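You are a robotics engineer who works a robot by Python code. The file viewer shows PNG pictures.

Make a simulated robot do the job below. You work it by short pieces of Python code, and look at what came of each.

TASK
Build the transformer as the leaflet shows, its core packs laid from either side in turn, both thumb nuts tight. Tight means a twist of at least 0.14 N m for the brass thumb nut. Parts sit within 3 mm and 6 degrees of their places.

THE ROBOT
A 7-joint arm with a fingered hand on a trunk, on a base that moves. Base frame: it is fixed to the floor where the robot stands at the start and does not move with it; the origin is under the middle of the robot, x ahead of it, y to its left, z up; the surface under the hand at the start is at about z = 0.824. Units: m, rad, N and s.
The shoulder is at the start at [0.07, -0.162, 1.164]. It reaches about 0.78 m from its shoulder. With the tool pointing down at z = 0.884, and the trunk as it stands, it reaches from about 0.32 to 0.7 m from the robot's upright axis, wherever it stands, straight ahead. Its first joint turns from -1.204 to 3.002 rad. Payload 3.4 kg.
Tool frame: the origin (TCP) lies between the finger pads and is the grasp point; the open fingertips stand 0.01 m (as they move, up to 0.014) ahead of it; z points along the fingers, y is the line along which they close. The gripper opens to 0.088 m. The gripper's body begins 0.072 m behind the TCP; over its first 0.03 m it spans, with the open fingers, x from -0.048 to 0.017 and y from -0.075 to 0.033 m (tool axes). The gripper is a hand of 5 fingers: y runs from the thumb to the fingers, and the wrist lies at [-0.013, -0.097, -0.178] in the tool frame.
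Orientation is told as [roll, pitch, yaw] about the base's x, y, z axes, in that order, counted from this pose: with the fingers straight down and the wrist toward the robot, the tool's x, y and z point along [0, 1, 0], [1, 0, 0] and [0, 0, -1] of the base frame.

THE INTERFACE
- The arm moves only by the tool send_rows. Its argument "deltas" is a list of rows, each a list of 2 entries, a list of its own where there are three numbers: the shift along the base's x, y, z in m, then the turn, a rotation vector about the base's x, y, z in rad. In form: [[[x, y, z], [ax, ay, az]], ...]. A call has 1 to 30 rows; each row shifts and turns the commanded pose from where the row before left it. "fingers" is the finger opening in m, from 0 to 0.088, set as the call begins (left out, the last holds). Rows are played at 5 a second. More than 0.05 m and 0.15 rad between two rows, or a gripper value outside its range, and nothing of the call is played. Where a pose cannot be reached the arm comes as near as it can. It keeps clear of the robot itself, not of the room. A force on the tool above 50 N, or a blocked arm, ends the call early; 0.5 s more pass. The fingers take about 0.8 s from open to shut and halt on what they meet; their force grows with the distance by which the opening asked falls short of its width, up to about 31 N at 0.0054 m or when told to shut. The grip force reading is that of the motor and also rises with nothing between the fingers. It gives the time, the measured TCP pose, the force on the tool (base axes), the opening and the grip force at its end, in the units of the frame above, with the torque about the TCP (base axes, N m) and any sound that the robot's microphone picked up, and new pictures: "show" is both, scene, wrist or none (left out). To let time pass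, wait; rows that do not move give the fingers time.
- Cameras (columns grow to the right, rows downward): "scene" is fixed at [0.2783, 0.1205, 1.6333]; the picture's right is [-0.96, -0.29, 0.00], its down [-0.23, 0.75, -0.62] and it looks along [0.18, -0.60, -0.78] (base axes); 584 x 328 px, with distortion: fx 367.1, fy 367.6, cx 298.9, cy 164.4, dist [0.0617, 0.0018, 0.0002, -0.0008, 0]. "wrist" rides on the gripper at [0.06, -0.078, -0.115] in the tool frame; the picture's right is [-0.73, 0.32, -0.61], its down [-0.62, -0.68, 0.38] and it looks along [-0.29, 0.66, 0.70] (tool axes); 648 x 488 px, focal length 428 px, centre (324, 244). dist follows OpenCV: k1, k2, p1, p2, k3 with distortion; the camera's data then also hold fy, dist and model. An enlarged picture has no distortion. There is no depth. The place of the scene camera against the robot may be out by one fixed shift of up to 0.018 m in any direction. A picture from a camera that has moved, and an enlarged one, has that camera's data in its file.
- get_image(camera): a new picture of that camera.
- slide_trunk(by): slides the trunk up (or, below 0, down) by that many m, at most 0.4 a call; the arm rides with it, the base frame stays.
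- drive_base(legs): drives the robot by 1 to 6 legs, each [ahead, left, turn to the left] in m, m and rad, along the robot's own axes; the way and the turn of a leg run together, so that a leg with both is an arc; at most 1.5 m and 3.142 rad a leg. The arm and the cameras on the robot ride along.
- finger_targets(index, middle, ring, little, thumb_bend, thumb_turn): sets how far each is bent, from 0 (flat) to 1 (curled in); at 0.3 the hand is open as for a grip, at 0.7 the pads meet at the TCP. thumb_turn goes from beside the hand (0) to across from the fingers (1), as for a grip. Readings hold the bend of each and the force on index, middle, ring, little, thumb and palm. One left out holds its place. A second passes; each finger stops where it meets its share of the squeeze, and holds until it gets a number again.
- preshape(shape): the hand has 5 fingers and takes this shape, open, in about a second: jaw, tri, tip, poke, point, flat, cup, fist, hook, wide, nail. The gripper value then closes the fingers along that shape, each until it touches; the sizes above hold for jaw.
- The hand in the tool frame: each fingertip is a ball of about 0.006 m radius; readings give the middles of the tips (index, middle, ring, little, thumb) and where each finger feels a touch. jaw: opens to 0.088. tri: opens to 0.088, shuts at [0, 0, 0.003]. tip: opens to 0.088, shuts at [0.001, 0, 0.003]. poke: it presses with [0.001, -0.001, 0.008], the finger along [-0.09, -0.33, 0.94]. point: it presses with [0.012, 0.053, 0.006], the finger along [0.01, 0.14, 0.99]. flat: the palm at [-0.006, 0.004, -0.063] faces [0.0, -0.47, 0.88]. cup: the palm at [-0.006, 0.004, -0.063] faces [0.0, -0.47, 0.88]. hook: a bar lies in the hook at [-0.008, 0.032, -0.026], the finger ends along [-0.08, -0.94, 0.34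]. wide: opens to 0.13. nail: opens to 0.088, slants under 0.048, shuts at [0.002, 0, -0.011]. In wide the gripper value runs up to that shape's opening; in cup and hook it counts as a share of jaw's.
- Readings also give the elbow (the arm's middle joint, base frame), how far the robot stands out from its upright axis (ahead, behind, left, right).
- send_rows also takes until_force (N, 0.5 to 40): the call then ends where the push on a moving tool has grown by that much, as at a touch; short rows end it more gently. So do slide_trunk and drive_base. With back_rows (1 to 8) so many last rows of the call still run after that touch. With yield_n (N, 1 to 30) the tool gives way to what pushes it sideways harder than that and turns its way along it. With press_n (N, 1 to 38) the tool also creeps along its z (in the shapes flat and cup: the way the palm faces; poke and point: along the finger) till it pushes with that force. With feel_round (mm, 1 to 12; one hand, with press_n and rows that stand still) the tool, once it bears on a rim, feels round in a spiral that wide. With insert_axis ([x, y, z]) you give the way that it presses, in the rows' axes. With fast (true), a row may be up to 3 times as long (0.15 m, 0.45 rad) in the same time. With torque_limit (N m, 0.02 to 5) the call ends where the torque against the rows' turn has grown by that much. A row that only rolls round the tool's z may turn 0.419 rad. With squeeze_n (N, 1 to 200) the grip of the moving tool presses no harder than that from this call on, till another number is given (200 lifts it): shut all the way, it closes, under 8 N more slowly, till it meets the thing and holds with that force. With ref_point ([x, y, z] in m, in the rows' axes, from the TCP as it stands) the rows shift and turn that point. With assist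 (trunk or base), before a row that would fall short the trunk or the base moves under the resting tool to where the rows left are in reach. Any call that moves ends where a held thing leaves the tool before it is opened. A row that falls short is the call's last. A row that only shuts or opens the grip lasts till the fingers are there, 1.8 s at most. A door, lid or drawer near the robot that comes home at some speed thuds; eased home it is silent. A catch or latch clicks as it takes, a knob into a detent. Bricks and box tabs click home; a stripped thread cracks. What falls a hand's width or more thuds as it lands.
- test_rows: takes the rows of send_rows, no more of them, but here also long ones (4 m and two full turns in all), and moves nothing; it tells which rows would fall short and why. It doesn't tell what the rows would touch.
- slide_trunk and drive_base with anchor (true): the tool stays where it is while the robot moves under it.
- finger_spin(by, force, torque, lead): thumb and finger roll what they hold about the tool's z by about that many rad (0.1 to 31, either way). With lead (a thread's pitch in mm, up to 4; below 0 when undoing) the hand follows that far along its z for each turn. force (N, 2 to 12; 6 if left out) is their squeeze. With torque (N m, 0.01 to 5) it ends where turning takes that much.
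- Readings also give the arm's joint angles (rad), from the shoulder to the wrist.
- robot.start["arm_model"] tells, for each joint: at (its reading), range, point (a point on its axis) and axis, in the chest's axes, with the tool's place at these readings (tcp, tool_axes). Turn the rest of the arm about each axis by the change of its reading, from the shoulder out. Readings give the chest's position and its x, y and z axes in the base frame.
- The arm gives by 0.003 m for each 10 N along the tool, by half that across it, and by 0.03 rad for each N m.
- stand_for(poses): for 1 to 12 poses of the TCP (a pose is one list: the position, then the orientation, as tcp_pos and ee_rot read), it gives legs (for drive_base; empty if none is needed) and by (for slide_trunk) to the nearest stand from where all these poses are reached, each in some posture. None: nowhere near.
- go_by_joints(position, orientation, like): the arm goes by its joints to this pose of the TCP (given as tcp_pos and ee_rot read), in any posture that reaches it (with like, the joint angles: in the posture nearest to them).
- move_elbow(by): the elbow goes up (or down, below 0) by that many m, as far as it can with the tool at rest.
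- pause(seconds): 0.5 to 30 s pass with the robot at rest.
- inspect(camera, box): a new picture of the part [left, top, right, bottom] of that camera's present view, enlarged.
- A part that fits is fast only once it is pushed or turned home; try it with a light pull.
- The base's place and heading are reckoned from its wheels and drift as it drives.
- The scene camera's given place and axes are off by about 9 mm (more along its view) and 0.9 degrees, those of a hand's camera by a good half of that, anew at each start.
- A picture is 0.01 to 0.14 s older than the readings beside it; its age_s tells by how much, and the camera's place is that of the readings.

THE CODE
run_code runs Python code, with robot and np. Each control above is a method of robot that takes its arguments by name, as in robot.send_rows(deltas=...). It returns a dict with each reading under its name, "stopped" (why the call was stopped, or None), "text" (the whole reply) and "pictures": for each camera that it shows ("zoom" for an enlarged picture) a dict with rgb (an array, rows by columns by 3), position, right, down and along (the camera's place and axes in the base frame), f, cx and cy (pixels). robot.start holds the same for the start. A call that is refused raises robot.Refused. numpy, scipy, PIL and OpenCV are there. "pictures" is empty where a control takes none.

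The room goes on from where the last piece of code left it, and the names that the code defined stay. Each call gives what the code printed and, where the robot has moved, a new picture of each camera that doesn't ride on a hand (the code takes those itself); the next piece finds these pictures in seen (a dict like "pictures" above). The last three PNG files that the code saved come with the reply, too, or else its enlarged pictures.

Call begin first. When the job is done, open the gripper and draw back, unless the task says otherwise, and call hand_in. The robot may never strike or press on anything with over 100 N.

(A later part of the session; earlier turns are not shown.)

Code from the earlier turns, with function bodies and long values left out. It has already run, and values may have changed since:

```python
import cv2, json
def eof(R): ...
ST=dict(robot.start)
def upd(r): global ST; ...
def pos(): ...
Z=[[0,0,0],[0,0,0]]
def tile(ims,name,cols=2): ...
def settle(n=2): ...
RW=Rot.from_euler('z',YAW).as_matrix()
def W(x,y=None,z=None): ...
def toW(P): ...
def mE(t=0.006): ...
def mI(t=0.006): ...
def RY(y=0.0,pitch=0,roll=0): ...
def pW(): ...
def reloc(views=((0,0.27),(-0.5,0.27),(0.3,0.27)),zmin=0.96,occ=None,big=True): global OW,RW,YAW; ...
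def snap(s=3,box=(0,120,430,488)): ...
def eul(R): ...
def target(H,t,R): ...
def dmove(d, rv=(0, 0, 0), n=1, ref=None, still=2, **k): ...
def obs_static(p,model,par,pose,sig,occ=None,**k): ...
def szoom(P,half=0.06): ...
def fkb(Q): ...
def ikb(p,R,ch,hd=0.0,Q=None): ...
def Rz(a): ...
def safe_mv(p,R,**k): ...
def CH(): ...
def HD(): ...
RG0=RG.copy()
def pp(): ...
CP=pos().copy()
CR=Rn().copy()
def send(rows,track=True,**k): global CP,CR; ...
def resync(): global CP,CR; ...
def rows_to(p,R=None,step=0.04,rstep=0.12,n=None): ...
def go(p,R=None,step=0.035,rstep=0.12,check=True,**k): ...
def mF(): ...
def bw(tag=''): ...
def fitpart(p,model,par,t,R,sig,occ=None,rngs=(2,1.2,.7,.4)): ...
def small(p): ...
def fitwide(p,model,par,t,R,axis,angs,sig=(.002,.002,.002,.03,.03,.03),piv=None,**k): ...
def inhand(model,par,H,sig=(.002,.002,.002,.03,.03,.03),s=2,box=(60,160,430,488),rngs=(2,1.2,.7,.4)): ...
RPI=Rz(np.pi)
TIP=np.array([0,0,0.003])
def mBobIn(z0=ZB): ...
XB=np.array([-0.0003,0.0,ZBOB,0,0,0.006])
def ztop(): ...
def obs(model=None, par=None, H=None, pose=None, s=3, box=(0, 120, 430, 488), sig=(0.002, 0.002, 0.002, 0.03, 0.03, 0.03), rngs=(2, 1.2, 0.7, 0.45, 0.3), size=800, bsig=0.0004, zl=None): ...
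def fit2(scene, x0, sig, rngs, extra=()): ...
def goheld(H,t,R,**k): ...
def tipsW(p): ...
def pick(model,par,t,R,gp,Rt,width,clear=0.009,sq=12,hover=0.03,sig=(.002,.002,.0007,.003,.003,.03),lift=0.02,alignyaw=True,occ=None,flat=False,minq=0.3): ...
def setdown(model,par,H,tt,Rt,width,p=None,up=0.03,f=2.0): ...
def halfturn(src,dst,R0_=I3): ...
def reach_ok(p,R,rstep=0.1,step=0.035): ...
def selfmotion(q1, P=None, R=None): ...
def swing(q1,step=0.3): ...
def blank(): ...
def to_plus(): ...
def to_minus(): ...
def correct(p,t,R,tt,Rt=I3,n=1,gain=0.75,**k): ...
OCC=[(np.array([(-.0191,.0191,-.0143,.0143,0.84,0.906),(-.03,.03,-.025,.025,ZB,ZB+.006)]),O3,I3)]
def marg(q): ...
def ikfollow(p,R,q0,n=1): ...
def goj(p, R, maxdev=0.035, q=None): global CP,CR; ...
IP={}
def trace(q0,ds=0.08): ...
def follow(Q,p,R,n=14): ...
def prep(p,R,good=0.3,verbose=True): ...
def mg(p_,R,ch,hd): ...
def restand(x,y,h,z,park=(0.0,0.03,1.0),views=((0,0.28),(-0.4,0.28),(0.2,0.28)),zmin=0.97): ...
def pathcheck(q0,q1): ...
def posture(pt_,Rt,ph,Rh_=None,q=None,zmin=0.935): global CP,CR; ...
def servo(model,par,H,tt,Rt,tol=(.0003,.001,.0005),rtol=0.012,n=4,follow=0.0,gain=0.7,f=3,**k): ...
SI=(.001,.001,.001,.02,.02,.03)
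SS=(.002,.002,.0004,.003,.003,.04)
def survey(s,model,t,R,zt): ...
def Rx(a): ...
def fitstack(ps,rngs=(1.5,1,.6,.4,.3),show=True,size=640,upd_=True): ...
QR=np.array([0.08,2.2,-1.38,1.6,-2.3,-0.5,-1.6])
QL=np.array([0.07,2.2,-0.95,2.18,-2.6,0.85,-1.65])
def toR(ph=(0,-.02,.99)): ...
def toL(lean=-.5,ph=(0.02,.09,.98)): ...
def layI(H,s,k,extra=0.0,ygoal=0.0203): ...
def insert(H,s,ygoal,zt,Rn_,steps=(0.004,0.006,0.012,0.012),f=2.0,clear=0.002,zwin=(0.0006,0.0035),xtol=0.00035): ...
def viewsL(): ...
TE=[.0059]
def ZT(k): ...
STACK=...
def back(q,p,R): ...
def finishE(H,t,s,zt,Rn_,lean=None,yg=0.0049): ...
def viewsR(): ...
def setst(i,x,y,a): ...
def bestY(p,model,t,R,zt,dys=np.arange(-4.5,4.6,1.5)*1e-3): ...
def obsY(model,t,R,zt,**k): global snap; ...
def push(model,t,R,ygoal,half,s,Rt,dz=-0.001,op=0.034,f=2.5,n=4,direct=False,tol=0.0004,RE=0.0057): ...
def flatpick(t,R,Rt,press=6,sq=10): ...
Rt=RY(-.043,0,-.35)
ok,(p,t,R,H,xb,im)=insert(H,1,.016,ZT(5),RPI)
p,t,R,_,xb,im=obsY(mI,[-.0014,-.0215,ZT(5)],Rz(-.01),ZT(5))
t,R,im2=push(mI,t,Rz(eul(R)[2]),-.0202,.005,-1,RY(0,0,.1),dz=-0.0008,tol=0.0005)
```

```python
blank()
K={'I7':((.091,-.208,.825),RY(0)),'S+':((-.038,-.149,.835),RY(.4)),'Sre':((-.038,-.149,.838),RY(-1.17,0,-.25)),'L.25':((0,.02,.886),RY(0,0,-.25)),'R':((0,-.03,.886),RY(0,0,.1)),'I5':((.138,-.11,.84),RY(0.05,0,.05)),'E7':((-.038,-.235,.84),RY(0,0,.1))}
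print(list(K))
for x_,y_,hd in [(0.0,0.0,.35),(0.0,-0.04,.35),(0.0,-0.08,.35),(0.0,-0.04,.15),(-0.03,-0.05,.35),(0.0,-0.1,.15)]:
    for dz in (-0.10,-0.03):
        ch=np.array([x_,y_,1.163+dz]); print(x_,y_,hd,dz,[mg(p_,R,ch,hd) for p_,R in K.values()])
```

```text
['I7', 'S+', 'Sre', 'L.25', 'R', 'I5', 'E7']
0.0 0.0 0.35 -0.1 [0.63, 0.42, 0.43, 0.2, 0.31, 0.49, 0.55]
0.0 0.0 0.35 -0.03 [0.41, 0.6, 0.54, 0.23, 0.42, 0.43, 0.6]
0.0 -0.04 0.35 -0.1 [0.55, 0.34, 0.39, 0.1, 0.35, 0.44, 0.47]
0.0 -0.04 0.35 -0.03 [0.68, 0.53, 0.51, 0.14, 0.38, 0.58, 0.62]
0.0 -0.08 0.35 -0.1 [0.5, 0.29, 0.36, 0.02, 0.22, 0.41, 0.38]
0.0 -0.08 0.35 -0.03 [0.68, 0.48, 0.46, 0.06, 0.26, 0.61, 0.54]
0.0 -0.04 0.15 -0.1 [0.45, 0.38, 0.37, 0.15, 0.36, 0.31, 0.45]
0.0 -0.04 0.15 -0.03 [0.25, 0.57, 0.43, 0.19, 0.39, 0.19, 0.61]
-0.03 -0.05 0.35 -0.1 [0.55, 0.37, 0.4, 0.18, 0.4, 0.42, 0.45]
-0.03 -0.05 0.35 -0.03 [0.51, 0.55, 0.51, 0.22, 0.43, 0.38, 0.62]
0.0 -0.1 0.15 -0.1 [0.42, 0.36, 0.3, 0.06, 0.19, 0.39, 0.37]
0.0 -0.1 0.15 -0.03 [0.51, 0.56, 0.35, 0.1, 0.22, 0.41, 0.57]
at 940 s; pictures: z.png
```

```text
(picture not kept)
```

```python
blank()
ims=restand(-0.01,-0.01,0.35,1.11,park=(0.0,-0.02,1.0),zmin=0.975)
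q,m=ikb(W(.091,-.208,.825),RY(0),CH(),HD()); print(q,m)
c=toW(CP); go([c[0],c[1],1.02],None)
ok=posture([.091,-.208,.825],RY(0),[.07,-.17,.99]); assert ok
upd(robot.preshape(shape='nail'))
for w in (0.04,0.03,0.021):
    send([Z]*4,fingers=w); print(w,ST['grip_width'],ST['fingertips'][0],ST['fingertips'][4],ST['fingertips'][1])
go([.091,-.208,.875],RY(0)); print(ST['joint angles'])
p=snap(2,(0,120,430,488)); t,R,q,im=fitpart(p,mI,TE,[.091,-.208,.8305],Rz(np.pi/2+.04),(.003,.003,.0007,.003,.003,.05),rngs=(4,3,2,1.2,.7,.4)); print(np.round(t*1000,1),eul(R),q)
tile([small(p),im,szoom(pos()+[0,0,.01],0.03)],'b.png',2)
```

```text
None [-0.0031, 0.0929, 0.344]
[0.159, 2.482, -1.257, 1.77, -2.848, -0.298, -1.023] [-0.0053, 0.0888, 1.1097] [0.1613, -0.2447, 1.3339]
[-0.15  0.27  1.97] [(268, 406), (243, 348), (289, 404)]
[ 0.03 -0.    0.15] [(270, 406), (241, 348), (289, 405)]
[[ 0.2 -0.2 -0.3 -0.3 -2.2 -0.9]
 [-0.3 -0.5 -0.2  0.7 -0.1  0.8]
 [ 0.2  0.7 -0.4 -0.3 -1.2  0. ]] [ 0.42160461 -0.37844922  0.        ] -0.185914377123137
[0.321, 2.407, -1.372, 1.658, -2.88, -0.555, -1.375]
[ 0.43009295  1.28373342  1.1         0.2915582  -0.3        -1.19312055 -1.13415109] -1.0
posture [ 0.37  1.38  1.1   0.19 -0.3  -1.21 -1.09] hover [ 2.02  1.35  1.08  0.21 -0.97 -1.35 -1.08] zmin 0.95 leaf 0.119 dev 0.606 elbow 1.13
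  -> [1.876, 1.353, 0.892, 0.239, -0.656, -1.395, -1.063] None
0.04 0.0399 [0.0006, 0.0254, -0.0101] [0.0008, -0.0263, -0.0119] [-0.0071, -0.0032, -0.0401]
0.03 0.0292 [0.0013, 0.0204, -0.0108] [0.0011, -0.0214, -0.011] [-0.0071, -0.0032, -0.0401]
0.021 0.021 [0.0014, 0.0168, -0.0106] [0.002, -0.0174, -0.0123] [-0.0071, -0.0032, -0.0401]
UNREACH [ 0.091 -0.208  0.875] would fall short: row 1, 2, 3, 4 (row 1: joint 6 at its end (1 is at the shoulder); short by 0.025 m and 0.0 rad; no clear posture reaches the last pose from here; it does with the base 0.0 m ahead and -0.1 to the left; with assist the robot looks for a place from which the rows are in reach)
Traceback (most recent call last):
  File "code134", line 10, in <module>
    go([.091,-.208,.875],RY(0)); print(ST['joint angles'])
    ~~^^^^^^^^^^^^^^^^^^^^^^^^^
  File "code52", line 25, in go
    if 'every row' not in s: print('UNREACH',np.round(p,3),s); raise RuntimeError('unreachable')
                                                               ^^^^^^^^^^^^^^^^^^^^^^^^^^^^^^^^^
RuntimeError: unreachable
at 961 s; pictures: scene, z.png
```

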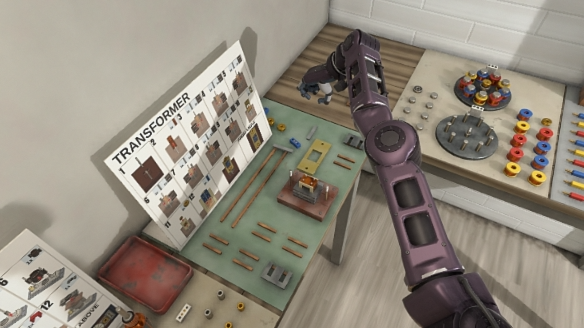

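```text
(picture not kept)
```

```python
blank()
bw(); print(ST['elbow'],ST['joint angles'],ST['chest position'])
now=robot.get_image(camera='scene')['pictures']['scene']; s0=robot.start['pictures']['scene']
d=np.abs(now['rgb'].astype(int)-s0['rgb'].astype(int)).astype(np.uint8)
tile([cv2.resize(np.clip(d*3.0,0,255).astype(np.uint8),None,fx=2,fy=2)],'b.png',1)
def posture(pt_,Rt,ph,Rh_=None,q=None,zmin=0.935,maxdev=0.15):
    global CP,CR
    Rh_=Rt if Rh_ is None else Rh_
    if q is None:
        q,m=ikb(W(pt_),Rt,CH(),HD())
        if m<0.02: print('target out of reach',m); return False
    qh=back(q,W(ph),Rh_); q0=np.array(ST['joint angles'],float); z,leaf,dev,el=pathcheck(q0,qh)
    print('posture',np.round(q,2),'hover',np.round(qh,2),'zmin',round(z,3),'leaf',round(leaf,3),'dev',round(dev,3),'elbow',round(el,2))
    if z<zmin or leaf<0.03 or marg(qh)<0.0 or dev>maxdev or el<1.03: print('refused'); return False
    r=upd(robot.go_by_joints(position=list(W(ph)),orientation=list(eof(Rh_)),like=list(qh))); CP=W(ph); CR=Rh_.copy(); settle(1); print('  ->',ST['joint angles'],r['stopped']); return True
T=trace(np.array(ST['joint angles'],float))
for k in sorted(T)[::5]: print(k,np.round(T[k],2),round(marg(T[k]),2))
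for P_ in ([0.03,-.1,1.05],[0,-.02,1.05],[-.03,.05,1.05]): print(P_,reach_ok(P_,RY(0)))
```

```text
W [  71.5 -169.   989.4] [-0.002  0.005 -0.002] F [-0.1  0.1  0. ] w 0.021 g 0.1 
[0.2541, -0.315, 1.1411] [1.876, 1.353, 0.892, 0.239, -0.658, -1.395, -1.063] [-0.0053, 0.0882, 1.1098]
-33 [ 2.77  1.34  2.14  0.24 -2.79 -1.17 -1.03] 0.08
-28 [ 2.64  1.33  1.95  0.24 -2.46 -1.19 -1.07] 0.21
-23 [ 2.5   1.32  1.77  0.24 -2.13 -1.22 -1.1 ] 0.19
-18 [ 2.37  1.31  1.58  0.24 -1.81 -1.26 -1.11] 0.15
-13 [ 2.23  1.31  1.4   0.24 -1.49 -1.3  -1.12] 0.11
-8 [ 2.09  1.32  1.2   0.24 -1.17 -1.34 -1.1 ] 0.07
-3 [ 1.95  1.34  1.01  0.24 -0.85 -1.38 -1.08] 0.04
[0.03, -0.1, 1.05] (True, 'every row is in reach')
[0, -0.02, 1.05] (True, 'every row is in reach')
[-0.03, 0.05, 1.05] (True, 'every row is in reach')
at 961 s; pictures: scene, z.png, b.png
```

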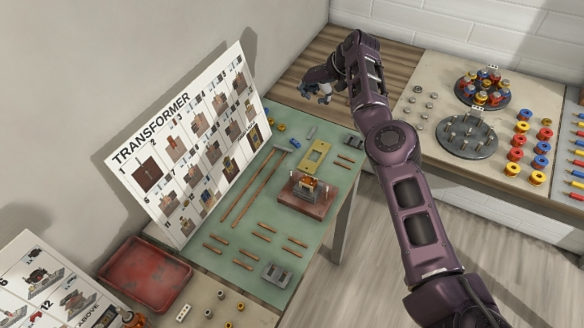

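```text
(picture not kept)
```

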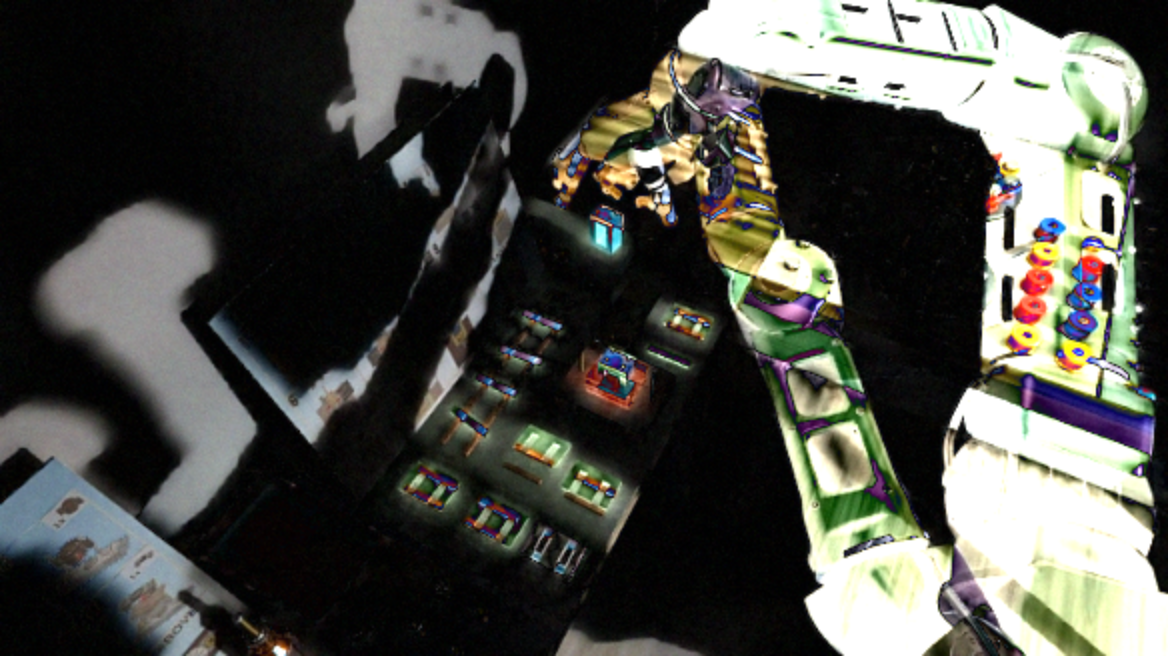

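```python
blank()
import inspect as _ins
bw('now')
print({k:v for k,v in ST.items() if k not in ('pictures','text')})
```

```text
now W [  71.5 -169.   989.4] [-0.002  0.005 -0.002] F [-0.1  0.1  0. ] w 0.021 g 0.1 
{'stopped': None, 'time': 961.4, 'tcp_pos': [0.4606, -0.5577, 0.9894], 'ee_rot': [-0.002, 0.005, -0.188], 'wrist_force': [0.4, -0.9, 0.6], 'mean force': [-0.11, 0.12, 0.03], 'moment': [0.0, 0.01, -0.01], 'grip_width': 0.021, 'grasp_force': 0.1, 'shape': 'nail', 'bend': [0.71, 0.93, 0.95, 0.96, 0.5, 1.0], 'finger forces': [0.0, 0.0, 0.0, 0.1, 0.0, 0.1], 'fingertips': [[0.0014, 0.0168, -0.0106], [-0.0071, -0.0032, -0.0401], [-0.0206, -0.0062, -0.046], [-0.0305, -0.0069, -0.052], [0.002, -0.0174, -0.0123]], 'joint angles': [1.876, 1.353, 0.892, 0.239, -0.658, -1.395, -1.063], 'elbow': [0.2541, -0.315, 1.1411], "joints allow a turn about the tool's z of": [0.0, 0.0], 'trunk travel left (down, up)': [-0.597, 0.343], 'robot x, y, heading': [-0.0031, 0.0931, 0.346], 'stands out': [0.268, 0.261, 0.261, 0.825], 'chest position': [-0.0053, 0.0882, 1.1098], 'chest axes': [[0.9412, 0.3379, 0.0003], [-0.3379, 0.9412, 0.0031], [0.0008, -0.003, 1.0]]}
at 961 s; pictures: z.png
```

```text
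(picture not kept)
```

```python
blank()
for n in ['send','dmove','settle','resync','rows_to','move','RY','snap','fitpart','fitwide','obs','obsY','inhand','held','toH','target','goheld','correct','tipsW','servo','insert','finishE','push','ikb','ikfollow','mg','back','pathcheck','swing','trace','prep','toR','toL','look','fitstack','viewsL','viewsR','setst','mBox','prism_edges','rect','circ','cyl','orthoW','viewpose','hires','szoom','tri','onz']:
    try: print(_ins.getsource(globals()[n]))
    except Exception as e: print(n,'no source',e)
print('TIP',TIP,'TE',TE,'SI',SI,'SS',SS,'IP',IP, 'XB',XB)
for s in STACK: print(s[0] if isinstance(s[0],str) else type(s[0]), np.round(np.array(s[2])*1000,1), np.round(eul(s[3]),3))
```

```text
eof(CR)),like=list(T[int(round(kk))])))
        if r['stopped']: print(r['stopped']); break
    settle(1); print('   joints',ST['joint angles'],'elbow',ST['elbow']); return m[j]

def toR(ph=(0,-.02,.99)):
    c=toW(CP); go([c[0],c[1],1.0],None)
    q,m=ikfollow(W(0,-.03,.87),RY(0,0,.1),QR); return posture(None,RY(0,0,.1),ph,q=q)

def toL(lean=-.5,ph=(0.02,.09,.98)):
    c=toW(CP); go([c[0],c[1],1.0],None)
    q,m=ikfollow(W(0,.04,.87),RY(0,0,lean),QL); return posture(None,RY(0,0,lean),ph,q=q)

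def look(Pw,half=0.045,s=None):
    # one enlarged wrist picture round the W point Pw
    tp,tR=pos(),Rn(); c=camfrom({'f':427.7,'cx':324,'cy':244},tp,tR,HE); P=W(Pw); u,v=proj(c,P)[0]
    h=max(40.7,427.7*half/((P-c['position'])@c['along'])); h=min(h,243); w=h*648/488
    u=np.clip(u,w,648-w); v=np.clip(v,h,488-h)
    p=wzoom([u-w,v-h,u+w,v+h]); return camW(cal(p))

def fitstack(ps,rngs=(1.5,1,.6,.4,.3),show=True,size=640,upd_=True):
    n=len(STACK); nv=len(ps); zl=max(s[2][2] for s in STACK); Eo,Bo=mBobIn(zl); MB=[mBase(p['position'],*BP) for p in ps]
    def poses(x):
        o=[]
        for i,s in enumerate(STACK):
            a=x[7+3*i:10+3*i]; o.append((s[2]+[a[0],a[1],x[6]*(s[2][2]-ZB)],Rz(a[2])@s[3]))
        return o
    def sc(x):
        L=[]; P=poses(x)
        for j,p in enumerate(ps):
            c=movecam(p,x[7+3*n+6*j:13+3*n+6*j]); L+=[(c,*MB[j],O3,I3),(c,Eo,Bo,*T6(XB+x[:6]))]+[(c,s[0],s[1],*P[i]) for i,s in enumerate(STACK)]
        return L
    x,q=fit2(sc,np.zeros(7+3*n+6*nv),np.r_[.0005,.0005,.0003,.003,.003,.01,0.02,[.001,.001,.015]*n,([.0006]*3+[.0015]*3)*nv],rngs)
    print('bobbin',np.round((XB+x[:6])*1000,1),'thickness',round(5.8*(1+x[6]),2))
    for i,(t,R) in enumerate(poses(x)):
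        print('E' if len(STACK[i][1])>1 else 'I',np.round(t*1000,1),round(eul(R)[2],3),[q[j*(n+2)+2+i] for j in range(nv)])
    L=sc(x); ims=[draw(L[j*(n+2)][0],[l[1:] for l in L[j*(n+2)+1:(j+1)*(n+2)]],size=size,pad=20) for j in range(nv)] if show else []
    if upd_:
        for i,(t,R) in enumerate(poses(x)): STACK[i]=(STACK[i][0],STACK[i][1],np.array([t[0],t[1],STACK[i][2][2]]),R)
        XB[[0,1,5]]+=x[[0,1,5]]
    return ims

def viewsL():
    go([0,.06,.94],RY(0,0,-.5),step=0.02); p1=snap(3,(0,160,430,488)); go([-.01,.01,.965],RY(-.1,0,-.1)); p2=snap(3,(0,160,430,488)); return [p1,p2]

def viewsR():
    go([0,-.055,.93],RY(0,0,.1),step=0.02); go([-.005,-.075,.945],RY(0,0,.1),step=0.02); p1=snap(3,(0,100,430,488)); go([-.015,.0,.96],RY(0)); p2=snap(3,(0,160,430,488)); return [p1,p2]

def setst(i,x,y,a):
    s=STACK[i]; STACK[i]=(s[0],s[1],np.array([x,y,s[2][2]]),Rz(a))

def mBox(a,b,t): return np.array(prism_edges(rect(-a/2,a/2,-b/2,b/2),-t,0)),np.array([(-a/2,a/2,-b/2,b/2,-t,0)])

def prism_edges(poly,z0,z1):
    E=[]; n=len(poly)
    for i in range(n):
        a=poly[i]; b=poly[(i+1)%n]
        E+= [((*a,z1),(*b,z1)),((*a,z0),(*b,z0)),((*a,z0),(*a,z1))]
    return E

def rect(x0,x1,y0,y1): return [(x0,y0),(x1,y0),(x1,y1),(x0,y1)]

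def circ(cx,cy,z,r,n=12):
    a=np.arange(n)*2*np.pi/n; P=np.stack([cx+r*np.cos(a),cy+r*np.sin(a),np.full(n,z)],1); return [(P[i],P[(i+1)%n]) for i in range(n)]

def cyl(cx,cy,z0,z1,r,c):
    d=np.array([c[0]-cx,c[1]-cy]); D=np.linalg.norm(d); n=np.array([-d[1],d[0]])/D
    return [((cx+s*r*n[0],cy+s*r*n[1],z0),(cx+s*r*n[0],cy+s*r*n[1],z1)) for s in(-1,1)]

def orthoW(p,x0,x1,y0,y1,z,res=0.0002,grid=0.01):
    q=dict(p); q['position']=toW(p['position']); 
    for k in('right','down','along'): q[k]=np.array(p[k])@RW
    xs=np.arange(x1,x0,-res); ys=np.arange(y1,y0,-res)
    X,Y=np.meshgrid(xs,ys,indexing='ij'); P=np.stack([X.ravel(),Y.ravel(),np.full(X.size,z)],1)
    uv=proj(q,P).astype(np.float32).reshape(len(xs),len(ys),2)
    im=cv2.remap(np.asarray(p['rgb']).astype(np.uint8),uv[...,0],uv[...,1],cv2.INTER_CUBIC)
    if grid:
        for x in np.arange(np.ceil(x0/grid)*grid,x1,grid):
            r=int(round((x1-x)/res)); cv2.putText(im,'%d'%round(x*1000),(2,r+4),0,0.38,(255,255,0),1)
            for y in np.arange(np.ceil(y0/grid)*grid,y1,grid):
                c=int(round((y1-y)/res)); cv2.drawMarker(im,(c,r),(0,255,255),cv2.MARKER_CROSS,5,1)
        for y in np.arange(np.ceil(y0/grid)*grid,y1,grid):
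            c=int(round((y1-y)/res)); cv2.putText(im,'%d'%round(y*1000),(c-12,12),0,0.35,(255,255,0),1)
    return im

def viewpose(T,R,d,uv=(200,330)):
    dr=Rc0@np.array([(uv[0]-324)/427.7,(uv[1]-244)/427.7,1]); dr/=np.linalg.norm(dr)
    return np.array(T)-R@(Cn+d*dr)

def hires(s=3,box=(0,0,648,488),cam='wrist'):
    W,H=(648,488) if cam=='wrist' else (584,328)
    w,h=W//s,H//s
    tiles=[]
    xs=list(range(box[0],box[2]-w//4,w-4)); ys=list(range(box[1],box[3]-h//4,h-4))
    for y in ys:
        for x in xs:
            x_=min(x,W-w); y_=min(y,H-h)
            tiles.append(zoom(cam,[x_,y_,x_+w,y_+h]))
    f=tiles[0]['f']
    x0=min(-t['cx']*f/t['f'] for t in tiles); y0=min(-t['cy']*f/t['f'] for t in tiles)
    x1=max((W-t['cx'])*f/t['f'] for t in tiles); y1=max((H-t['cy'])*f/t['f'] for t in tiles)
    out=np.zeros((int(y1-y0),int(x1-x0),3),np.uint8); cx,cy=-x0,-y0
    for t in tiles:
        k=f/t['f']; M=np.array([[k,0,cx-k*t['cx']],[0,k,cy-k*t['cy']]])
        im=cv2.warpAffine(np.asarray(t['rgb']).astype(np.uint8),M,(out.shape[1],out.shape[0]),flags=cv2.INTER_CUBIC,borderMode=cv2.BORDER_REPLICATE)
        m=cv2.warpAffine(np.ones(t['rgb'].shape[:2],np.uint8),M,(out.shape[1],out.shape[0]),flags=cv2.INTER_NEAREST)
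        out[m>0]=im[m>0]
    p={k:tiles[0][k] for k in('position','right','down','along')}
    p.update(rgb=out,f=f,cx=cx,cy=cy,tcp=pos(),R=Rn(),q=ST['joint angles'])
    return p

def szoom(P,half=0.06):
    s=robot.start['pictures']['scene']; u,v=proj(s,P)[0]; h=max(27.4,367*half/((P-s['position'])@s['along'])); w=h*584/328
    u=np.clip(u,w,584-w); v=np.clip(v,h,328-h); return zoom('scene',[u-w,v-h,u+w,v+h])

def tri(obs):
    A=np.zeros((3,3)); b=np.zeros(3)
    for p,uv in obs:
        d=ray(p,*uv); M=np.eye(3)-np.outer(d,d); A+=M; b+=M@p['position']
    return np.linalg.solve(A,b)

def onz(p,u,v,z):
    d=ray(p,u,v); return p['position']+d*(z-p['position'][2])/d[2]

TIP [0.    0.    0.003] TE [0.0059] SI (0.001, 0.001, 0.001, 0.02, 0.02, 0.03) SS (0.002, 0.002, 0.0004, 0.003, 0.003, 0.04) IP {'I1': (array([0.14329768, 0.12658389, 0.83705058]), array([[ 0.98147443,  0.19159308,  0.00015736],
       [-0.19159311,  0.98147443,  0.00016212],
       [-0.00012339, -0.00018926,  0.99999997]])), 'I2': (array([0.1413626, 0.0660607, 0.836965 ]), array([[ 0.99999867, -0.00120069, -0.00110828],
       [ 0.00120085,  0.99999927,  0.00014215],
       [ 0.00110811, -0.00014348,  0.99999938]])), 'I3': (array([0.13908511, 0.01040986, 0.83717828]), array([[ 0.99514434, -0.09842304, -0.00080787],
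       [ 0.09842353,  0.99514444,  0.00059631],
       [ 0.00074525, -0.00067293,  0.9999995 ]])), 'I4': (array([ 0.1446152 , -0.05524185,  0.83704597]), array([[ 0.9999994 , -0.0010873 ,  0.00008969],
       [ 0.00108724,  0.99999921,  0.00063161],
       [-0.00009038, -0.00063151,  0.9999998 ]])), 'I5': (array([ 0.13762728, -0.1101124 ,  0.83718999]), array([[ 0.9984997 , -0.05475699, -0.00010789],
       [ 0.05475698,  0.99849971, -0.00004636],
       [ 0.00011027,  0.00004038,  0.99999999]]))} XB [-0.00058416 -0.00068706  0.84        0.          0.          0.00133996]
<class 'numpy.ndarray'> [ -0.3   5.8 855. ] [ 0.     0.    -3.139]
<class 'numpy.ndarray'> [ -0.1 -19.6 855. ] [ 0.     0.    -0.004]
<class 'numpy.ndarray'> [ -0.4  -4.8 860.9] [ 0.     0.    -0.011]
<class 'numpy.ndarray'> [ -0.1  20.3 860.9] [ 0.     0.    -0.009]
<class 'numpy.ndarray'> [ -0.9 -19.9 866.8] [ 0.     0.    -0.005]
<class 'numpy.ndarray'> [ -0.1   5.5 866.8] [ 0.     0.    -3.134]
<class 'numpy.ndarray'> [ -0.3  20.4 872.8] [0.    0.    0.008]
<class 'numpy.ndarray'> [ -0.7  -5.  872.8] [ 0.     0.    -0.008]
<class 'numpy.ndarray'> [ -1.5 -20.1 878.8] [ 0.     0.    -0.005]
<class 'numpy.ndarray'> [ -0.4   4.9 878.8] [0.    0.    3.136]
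at 961 s; pictures: z.png
```

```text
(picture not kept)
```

```python
blank()
```

```text
at 961 s; pictures: z.png
```

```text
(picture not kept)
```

```python
blank()
print(QR,QL)
```

```text
[ 0.08  2.2  -1.38  1.6  -2.3  -0.5  -1.6 ] [ 0.07  2.2  -0.95  2.18 -2.6   0.85 -1.65]
at 961 s; pictures: z.png
```

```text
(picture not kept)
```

```python
blank()
resync()
go([0.03,-.1,1.05],RY(0)); print(ST['joint angles'],ST['elbow'])
go([0.0,-.02,1.05],RY(0)); print(ST['joint angles'],ST['elbow']); bw()
q,m=ikfollow(W(0,-.03,.87),RY(0,0,.1),QR); print(np.round(q,2),m)
for ph in [(0,-.02,1.05),(0,-.02,1.02),(0,0.03,1.03)]:
    qh=back(q,W(ph),RY(0)); print(ph,np.round(qh,2),marg(qh),np.round(pathcheck(np.array(ST['joint angles']),qh),3))
```

```text
[2.314, 0.784, 1.382, 1.197, -1.524, -1.395, -1.562] [0.3301, -0.211, 1.2472]
[2.527, 0.482, 1.539, 1.682, -1.703, -1.134, -1.759] [0.3153, -0.1454, 1.3252]
 W [  -0.8  -19.9 1050.9] [ 0.002 -0.004 -0.002] F [-0.7 -0.6 -0.1] w 0.021 g 0.0 
[ 0.13  2.12 -1.39  1.62 -2.18 -0.37 -1.83] 0.44345337145566877
(0, -0.02, 1.05) [ 0.14  2.55 -1.26  1.67 -2.82 -0.51 -1.09] 0.015421478249424858 [0.998 0.146 0.578 1.134]
(0, -0.02, 1.02) [ 0.12  2.5  -1.28  1.71 -2.69 -0.45 -1.23] 0.06088231716279813 [1.    0.133 0.587 1.132]
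(0, 0.03, 1.03) [ 0.14  2.59 -1.17  1.87 -2.86 -0.33 -1.01] -0.020712383507945464 [0.993 0.155 0.6   1.134]
at 965 s; pictures: scene, z.png
```

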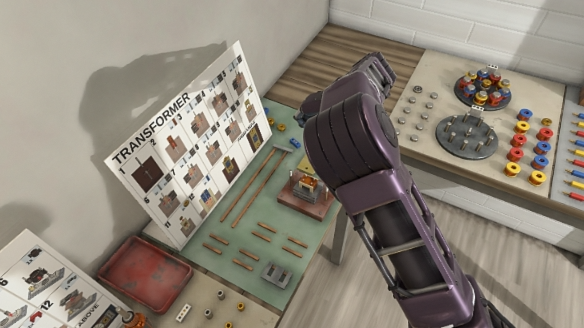

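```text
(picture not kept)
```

```python
blank()
print(RG0.T)
T=trace(np.array(ST['joint angles'],float)); ks=sorted(T)
for k in ks[::4]+[ks[-1]]:
    print(k,np.round(T[k],2),round(marg(T[k]),2),np.round(fkb(T[k][None])[3][0,2,3]+CH()[2],2))
```

```text
[[-1.15192 -0.40143 -2.56563  0.03491 -2.86234 -1.41372 -3.00197]
 [ 2.96706  2.56563  2.56563  2.51327  2.86234  1.41372  3.00197]]
-5 [ 2.29  0.5   1.43  1.68 -1.52 -1.37 -1.77] 0.04 1.28
-1 [ 2.48  0.48  1.52  1.68 -1.66 -1.18 -1.76] 0.23 1.32
3 [ 2.66  0.48  1.6   1.68 -1.82 -1.   -1.73] 0.3 1.34
7 [ 2.84  0.49  1.68  1.68 -2.   -0.83 -1.65] 0.13 1.36
9 [ 2.91  0.5   1.72  1.68 -2.1  -0.76 -1.6 ] 0.05 1.36
at 965 s; pictures: z.png
```

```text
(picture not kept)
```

```python
blank()
def fkW(q):
    a,b,_,pt=fkb(np.array([q],float)); Rh=Rz(HD()); return toW(Rh@a[0]+CH()), Rh@b[0]
q0=np.array(ST['joint angles'],float); print(fkW(q0)[0],pW())
# check the conserved quantity
for d in (0,1,2): print(np.round(fkW([2.3-d,np.pi/2,1.1-d,1.3,-1.7,-1.0,-1.7])[0],3), np.round(fkW([2.3-d,np.pi/2,1.1+d,1.3,-1.7,-1.0,-1.7])[0],3))
best=[]
for dq in np.arange(0.9,1.9,0.1):
  for q4 in np.arange(0.9,1.9,0.15):
    qa=np.array([2.4,np.pi/2,2.4-dq,q4,-1.9,-0.8,-1.7]); qb=qa.copy(); qb[0]-=2.2; qb[2]-=2.2
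    p_,R_=fkW(qa); c=pathcheck(q0,qa)
    best.append((dq,q4,*np.round(p_,3),*np.round(c,3),*np.round(eof(RW.T@R_),2)))
for b in best:
    if b[5]>0.99 and b[6]>0.06: print(np.round(b,3))
```

```text
[-0.00182494 -0.01913236  1.05285817] [-0.00083161 -0.01994826  1.0509    ]
[-0.454 -0.218  0.851] [-0.454 -0.218  0.851]
[-0.258 -0.102  1.518] [-0.454 -0.218  0.851]
[0.183 0.156 1.033] [-0.454 -0.218  0.851]
at 965 s; pictures: z.png
```

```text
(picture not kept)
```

```python
blank()
q0=np.array(ST['joint angles'],float)
qh=back(ikfollow(W(0,-.03,.87),RY(0,0,.1),QR)[0],W(0,-.02,1.02),RY(0))
for s in np.linspace(0,1,11):
    q=q0+(qh-q0)*s; a,b,_,pt=fkb(q[None]); print(round(s,1),np.round(fkW(q)[0],2),'base',np.round(Rz(HD())@a[0]+CH(),2),'elbow',np.round(Rz(HD())@pt[0,2,:3]+CH(),2) if pt.shape[1]==3 and False else np.round(Rz(HD())@pt[0,:,3]+CH(),2))
ch=np.array([-0.01,-0.01,1.11]); hd=0.35
rs=np.random.RandomState(0); SB=q0+rs.randn(40,7)*np.array([.2,.3,.3,.3,.6,.6,.6])
for nm,p_,R_ in [('I7',(.091,-.208,.835),RY(0)),('sticks',(-.038,-.149,.84),RY(.4)),('sticks2',(-.038,-.149,.84),RY(-1.17,0,-.25)),('L',(0,.02,.89),RY(0,0,-.25)),('R',(0,-.03,.89),RY(0,0,.1)),('E7',(-.038,-.235,.84),RY(0,0,.1)),('I5',(.138,-.11,.84),RY(0))]:
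    for z in (1.05,1.11,1.17):
        c=np.array([ch[0],ch[1],z]); q,m=ikb(W(p_),R_,c,hd,Q=SB); q2,m2=ikb(W(p_),R_,c,hd,Q=np.array([QR,QL],float))
        print(nm,z,np.round(q,2),round(m,2),'|',np.round(q2,2),round(m2,2))
```

```text
0.0 [-0.   -0.02  1.05] base [ 0.42 -0.4   1.05] elbow [ 0.31 -0.15  1.32]
0.1 [-0.16 -0.13  1.03] base [ 0.24 -0.48  1.03] elbow [ 0.34 -0.19  1.26]
0.2 [-0.32 -0.18  1.11] base [ 0.07 -0.5   1.11] elbow [ 0.34 -0.23  1.21]
0.3 [-0.42 -0.15  1.26] base [-0.02 -0.45  1.26] elbow [ 0.32 -0.26  1.16]
0.4 [-0.42 -0.05  1.43] base [ 0.   -0.35  1.43] elbow [ 0.29 -0.3   1.14]
0.5 [-0.31  0.09  1.52] base [ 0.14 -0.23  1.52] elbow [ 0.24 -0.32  1.13]
0.6 [-0.14  0.21  1.51] base [ 0.32 -0.14  1.51] elbow [ 0.2  -0.33  1.15]
0.7 [0.01 0.27 1.38] base [ 0.48 -0.11  1.38] elbow [ 0.17 -0.33  1.19]
0.8 [0.09 0.23 1.21] base [ 0.55 -0.16  1.21] elbow [ 0.15 -0.32  1.24]
0.9 [0.08 0.12 1.07] base [ 0.52 -0.27  1.07] elbow [ 0.15 -0.29  1.29]
1.0 [-0.   -0.02  1.02] base [ 0.42 -0.4   1.02] elbow [ 0.17 -0.24  1.34]
I7 1.05 [ 0.86  0.94  1.1   1.   -0.3  -1.61 -1.1 ] -1.0 | [-0.44  1.98 -1.12  0.97 -2.31 -0.69 -1.44] 0.56
I7 1.11 [ 0.71  0.89  1.1   0.96 -0.3  -1.51 -1.1 ] -1.0 | [-0.55  1.84 -0.92  0.9  -2.37 -0.61 -1.47] 0.49
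I7 1.17 [ 0.6   0.87  1.1   0.83 -0.3  -1.35 -1.11] -1.0 | [-1.18  1.64 -0.07  0.73 -2.72 -0.55 -1.35] -0.02
sticks 1.05 [ 1.96  0.74  1.1   1.76 -1.34 -1.61 -2.36] -1.0 | [ 0.14  2.2  -1.58  1.57 -2.32 -0.72 -2.1 ] 0.36
sticks 1.11 [ 1.77  0.7   1.1   1.87 -1.2  -1.61 -2.41] -1.0 | [ 0.25  2.06 -1.64  1.52 -2.31 -0.63 -2.19] 0.51
sticks 1.17 [ 3.17  1.03  1.1   1.68 -2.1  -0.61 -2.37] -1.0 | [ 0.4   1.9  -1.78  1.43 -2.27 -0.59 -2.28] 0.59
sticks2 1.05 [ 1.77  0.7   1.1   1.75 -0.3   1.51 -2.61] -1.0 | [ 0.14  2.19 -1.06  1.89 -1.86  0.95 -1.26] 0.38
sticks2 1.11 [ 1.51  0.7   1.1   1.64 -0.3   1.61 -2.52] -1.0 | [ 0.08  2.03 -1.07  1.84 -2.    0.95 -1.12] 0.47
sticks2 1.17 [-1.12  1.13  0.79  1.75 -2.48  1.51 -1.54] -0.1 | [ 0.06  1.86 -1.09  1.75 -2.13  0.97 -1.04] 0.44
L 1.05 [ 1.23  0.7   0.85  2.71 -1.53 -1.61 -1.77] -1.0 | [ 0.47  2.24 -0.94  2.31 -2.2   0.78 -1.88] 0.2
L 1.11 [ 1.16  0.7   1.07  2.71 -1.27 -1.61 -1.79] -1.0 | [ 0.43  2.09 -1.05  2.3  -2.49  0.81 -1.68] 0.22
L 1.17 [ 1.    0.7   1.1   2.71 -1.15 -1.61 -1.7 ] -1.0 | [ 0.86  1.89 -1.49  2.24 -2.64  0.94 -1.76] 0.22
R 1.05 [ 1.76  0.7   1.1   2.34 -1.29 -1.61 -1.93] -1.0 | [ 0.2   2.42 -1.21  2.03 -2.29 -0.13 -1.62] 0.14
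R 1.11 [ 1.62  0.7   1.1   2.48 -1.16 -1.61 -1.98] -1.0 | [ 0.48  2.21 -1.34  2.02 -2.16  0.1  -1.93] 0.36
R 1.17 [ 1.44  0.7   1.1   2.7  -1.01 -1.61 -1.98] -1.0 | [ 0.89  2.05 -1.65  1.96 -2.28  0.25 -2.  ] 0.52
E7 1.05 [ 2.61  1.01  1.1   1.36 -1.67 -1.18 -1.91] -1.0 | [ 0.17  2.07 -1.75  1.24 -2.25 -0.82 -1.72] 0.49
E7 1.11 [ 3.17  1.13  1.1   1.28 -2.08 -0.81 -1.87] -1.0 | [ 0.28  1.93 -1.83  1.19 -2.21 -0.75 -1.81] 0.63
E7 1.17 [ 3.17  1.3   1.1   1.16 -2.02 -0.79 -1.93] -1.0 | [ 0.34  1.77 -1.96  1.07 -2.08 -0.76 -1.9 ] 0.61
I5 1.05 [ 0.94  0.7   1.1   1.26 -0.3  -1.61 -0.97] -1.0 | [-0.53  2.16 -0.86  1.24 -2.33 -0.43 -1.37] 0.41
I5 1.11 [ 0.8   0.7   1.1   1.23 -0.3  -1.57 -0.95] -1.0 | [-0.65  2.01 -0.69  1.19 -2.33 -0.34 -1.46] 0.5
I5 1.17 [ 0.7   0.7   1.1   1.16 -0.3  -1.43 -0.95] -1.0 | [-0.94  1.86 -0.33  1.08 -2.44 -0.27 -1.46] 0.22
at 965 s; pictures: z.png
```

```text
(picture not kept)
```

```python
blank()
r=upd(robot.slide_trunk(by=0.14)); resync(); print(r['stopped'],pW(),CH())
go([-0.05,-.06,1.15],RY(0)); print(ST['joint angles'])
q,m=ikfollow(W(-0.05,-.06,1.10),RY(0),QR,n=2); print(np.round(q,2),m)
try:
    r=upd(robot.go_by_joints(position=list(W(-0.05,-.06,1.10)),orientation=list(eof(RY(0))),like=list(q))); print(r['text'][:400])
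except robot.Refused as e: print('refused',e)
resync(); bw(); print(ST['joint angles'])
```

```text
None [-0.00264433 -0.01896641  1.1891    ] [-0.005   0.0889  1.2501]
[2.597, 0.632, 1.456, 1.703, -1.684, -1.154, -1.96]
[ 0.11  2.41 -1.53  1.73 -2.21 -0.52 -1.82] 0.15740936725511512
refused it found no way there; nothing moved
 W [ -50.3  -61.9 1150.9] [-0.001  0.006  0.005] F [-0.5 -0.4  0.6] w 0.021 g 0.1 
[2.597, 0.632, 1.456, 1.703, -1.684, -1.154, -1.96]
at 968 s; pictures: scene, z.png
```

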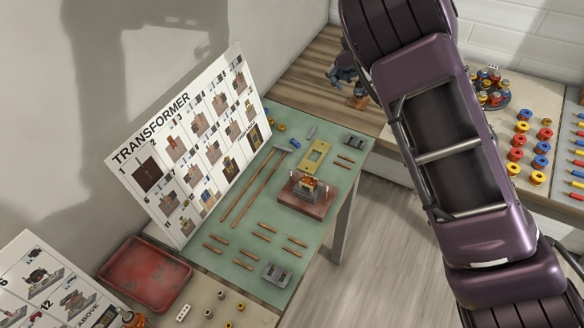

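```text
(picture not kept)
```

```python
blank()
r=upd(robot.slide_trunk(by=-0.08)); resync()
q0=np.array(ST['joint angles'],float)
q1_,m=ikfollow(W(-0.02,-.04,1.04),RY(0),QR,n=2); print(np.round(q1_,2),m, np.round(pathcheck(q0,q1_),3))
assert pathcheck(q0,q1_)[0]>0.98 and pathcheck(q0,q1_)[1]>0.1
for s in np.linspace(0,1,9)[1:]:
    q=q0+(q1_-q0)*s; pw,Rb=fkW(q)
    try:
        r=upd(robot.go_by_joints(position=list(W(pw)),orientation=list(eof(Rb)),like=list(q)))
    except robot.Refused as e: print('refused',s,e); break
    print(round(s,2),np.round(pw,2),ST['joint angles'],r['stopped'],np.round(np.abs(np.array(ST['joint angles'])-q).max(),2))
    if r['stopped'] or np.abs(np.array(ST['joint angles'])-q).max()>0.5: break
resync(); bw()
```

```text
[ 0.07  2.44 -1.4   1.71 -2.34 -0.47 -1.62] 0.1304766620941571 [1.03  0.135 0.616 1.196]
0.12 [-0.26 -0.17  1.08] [2.299, 0.848, 1.093, 1.721, -1.768, -1.059, -1.934] None 0.02
0.25 [-0.43 -0.18  1.25] [2.201, 0.953, 0.723, 1.712, -2.054, -0.794, -1.791] None 0.23
0.38 [-0.44 -0.07  1.47] [1.892, 1.115, 0.375, 1.717, -2.206, -0.675, -1.689] None 0.27
0.5 [-0.29  0.1   1.6 ] [1.442, 1.471, -0.007, 1.721, -2.086, -0.731, -1.759] None 0.1
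0.62 [-0.07  0.23  1.54] [0.986, 1.738, -0.262, 1.712, -2.112, -0.693, -1.74] None 0.06
0.75 [0.08 0.25 1.33] [0.735, 1.972, -0.7, 1.73, -2.182, -0.614, -1.714] None 0.03
0.88 [0.09 0.14 1.12] [0.386, 2.22, -1.031, 1.723, -2.265, -0.546, -1.651] None 0.01
1.0 [-0.02 -0.04  1.04] [0.084, 2.449, -1.395, 1.724, -2.363, -0.459, -1.602] None 0.02
 W [ -18.2  -40.8 1042.6] [ 0.001 -0.002  0.002] F [ 0.6  0.3 -0.3] w 0.021 g 0.0
at 981 s; pictures: scene, z.png
```

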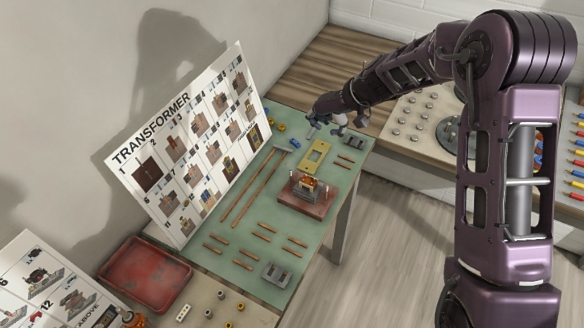

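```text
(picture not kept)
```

```python
blank()
def drive_to(x,y,h):
    x_,y_,h_=ST['robot x, y, heading']; d=Rz(-h_)@[x-x_,y-y_,0]
    legs=[[float(d[0]),float(d[1]),0]]+([[0,0,h-h_]] if abs(h-h_)>0.02 else [])
    r=upd(robot.drive_base(legs=legs)); resync(); print(r['stopped'],r['robot x, y, heading'],np.round(pW(),3)); return r
drive_to(-0.01,-0.01,0.35)
r=upd(robot.slide_trunk(by=1.115-CH()[2])); resync(); print(CH(),pW())
upd(robot.preshape(shape='tip')); send([Z]*2,fingers=0.06)
go([0,-.04,1.0],RY(0))
ims=reloc(views=((0,0.28),(-0.4,0.28),(0.2,0.28)),zmin=0.97,occ=OCC+[(s[1],s[2],s[3]) for s in STACK]); resync(); print(ST['joint angles'],CH())
tile(ims,'a.png',3)
```

```text
None [-0.0127, -0.0119, 0.344] [-0.008 -0.145  1.039]
[-0.0135 -0.014   1.1147] [-0.00610051 -0.14233113  0.9858    ]
[ 0.22 -0.    0.53] [(220, 411), (226, 411), (307, 405)]
[ 0.02 -0.01  0.04] [(223, 411), (230, 411), (300, 404)]
[[-0.2 -0.  -0.1 -0.2 -0.9  0.2]
 [-0.2 -0.  -0.2 -0.8 -0.3  0.2]
 [ 0.4  0.  -0.5 -0.6 -0.7 -0.4]] [ 0.42184461 -0.37850643  0.        ] -0.1853488165833004
[0.298, 2.546, -1.206, 2.103, -2.88, -0.192, -1.246] [-0.0135 -0.0139  1.1147]
at 991 s; pictures: scene, z.png, a.png
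```

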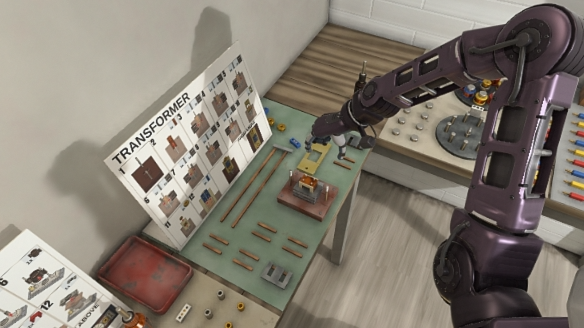

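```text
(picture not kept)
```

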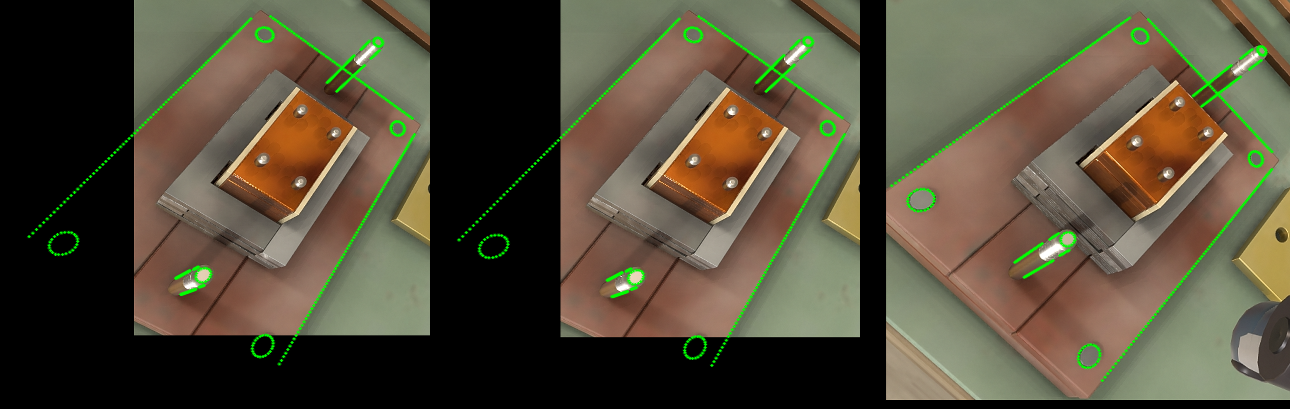

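```python
blank()
go([0.04,-.15,.97],RY(0)); print(ST['joint angles'])
upd(robot.preshape(shape='nail')); send([Z]*3,fingers=0.021)
go([0.085,-.205,.90],RY(0)); print(ST['joint angles'],ST['fingertips'])
p=snap(2,(0,0,648,488))
t7,R7,q,im=fitpart(p,mI,TE,[.091,-.208,.8305],Rz(np.pi/2+.04),(.003,.003,.0007,.003,.003,.05),rngs=(4,3,2,1.2,.7,.4)); print(np.round(t7*1000,1),eul(R7),q)
tile([small(p),im],'a.png')
```

```text
[-0.01, 2.325, -1.274, 1.548, -2.466, -0.447, -1.442]
[-0.267, 2.0, -1.136, 1.068, -2.47, -0.588, -1.395] [[0.0024, 0.0155, -0.0099], [-0.0071, -0.0024, -0.0392], [-0.0212, -0.0057, -0.0467], [-0.0312, -0.0072, -0.0521], [0.0007, -0.0171, -0.0107]]
[  92.3 -209.5  830.4] [0.0003 0.0002 1.6023] [(110, 111)]
at 997 s; pictures: scene, z.png, a.png
```

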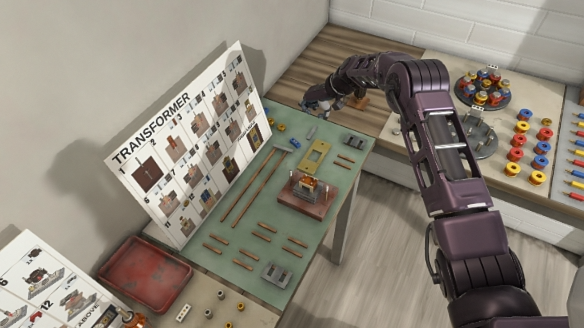

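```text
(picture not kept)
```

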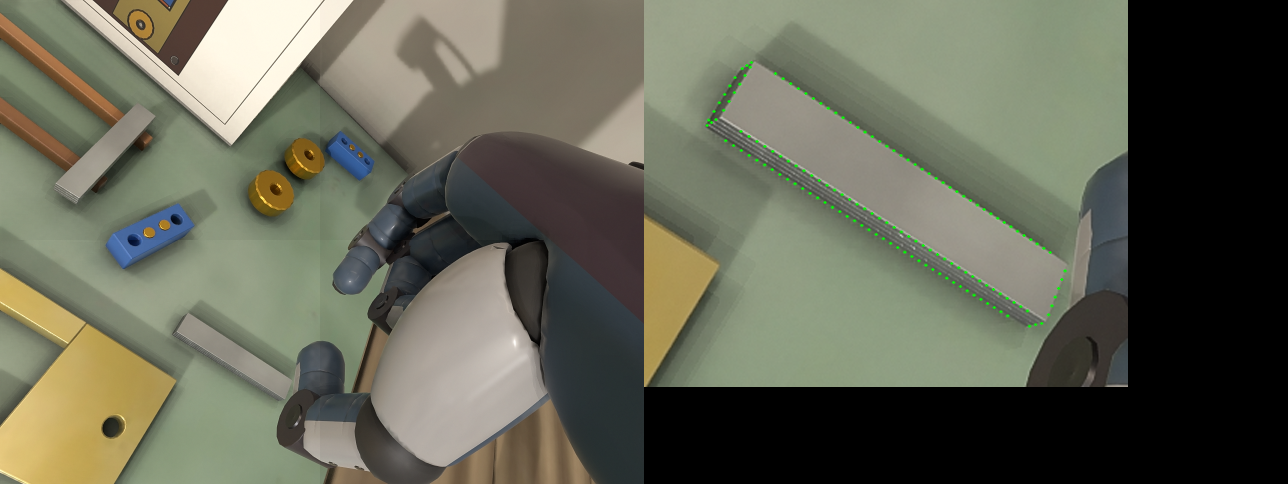

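```python
blank()
def tipmid():
    ft=np.array(ST['fingertips']); return (ft[0]+ft[4])/2
Rt=RY(eul(R7)[2]-np.pi/2)
go(t7+[0,0,.012]-RW.T@Rt@tipmid(),Rt,step=0.015); settle(1)
for k in range(2):
    p=snap(2,(0,120,430,488)); t7,R7,q,im=fitpart(p,mI,TE,t7,R7,(.002,.002,.0007,.003,.003,.03),rngs=(3,2,1.2,.7,.4)); tp=tipsW(p)
    print(np.round(t7*1000,1),eul(R7),q,'tips rel',np.round((tp-t7)*1000,1).tolist())
    d=t7-tp.mean(0); d[2]=0
    if np.abs(d).max()<0.0008: break
    dmove(d*0.8)
tile([small(p),im],'a.png'); bw()
```

```text
[  93.1 -209.6  830.3] [-0.0004  0.0001  1.6021] [(65, 111)] tips rel [[16.3, 1.0, 11.3], [-16.2, -1.5, 12.2]]
 W [  94.6 -211.4  831.4] [-0.001  0.004  0.024] F [ 0.   0.2 -0.2] w 0.0209 g 0.1
at 999 s; pictures: scene, z.png, a.png
```

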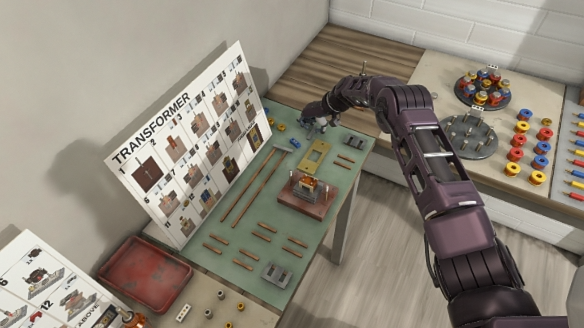

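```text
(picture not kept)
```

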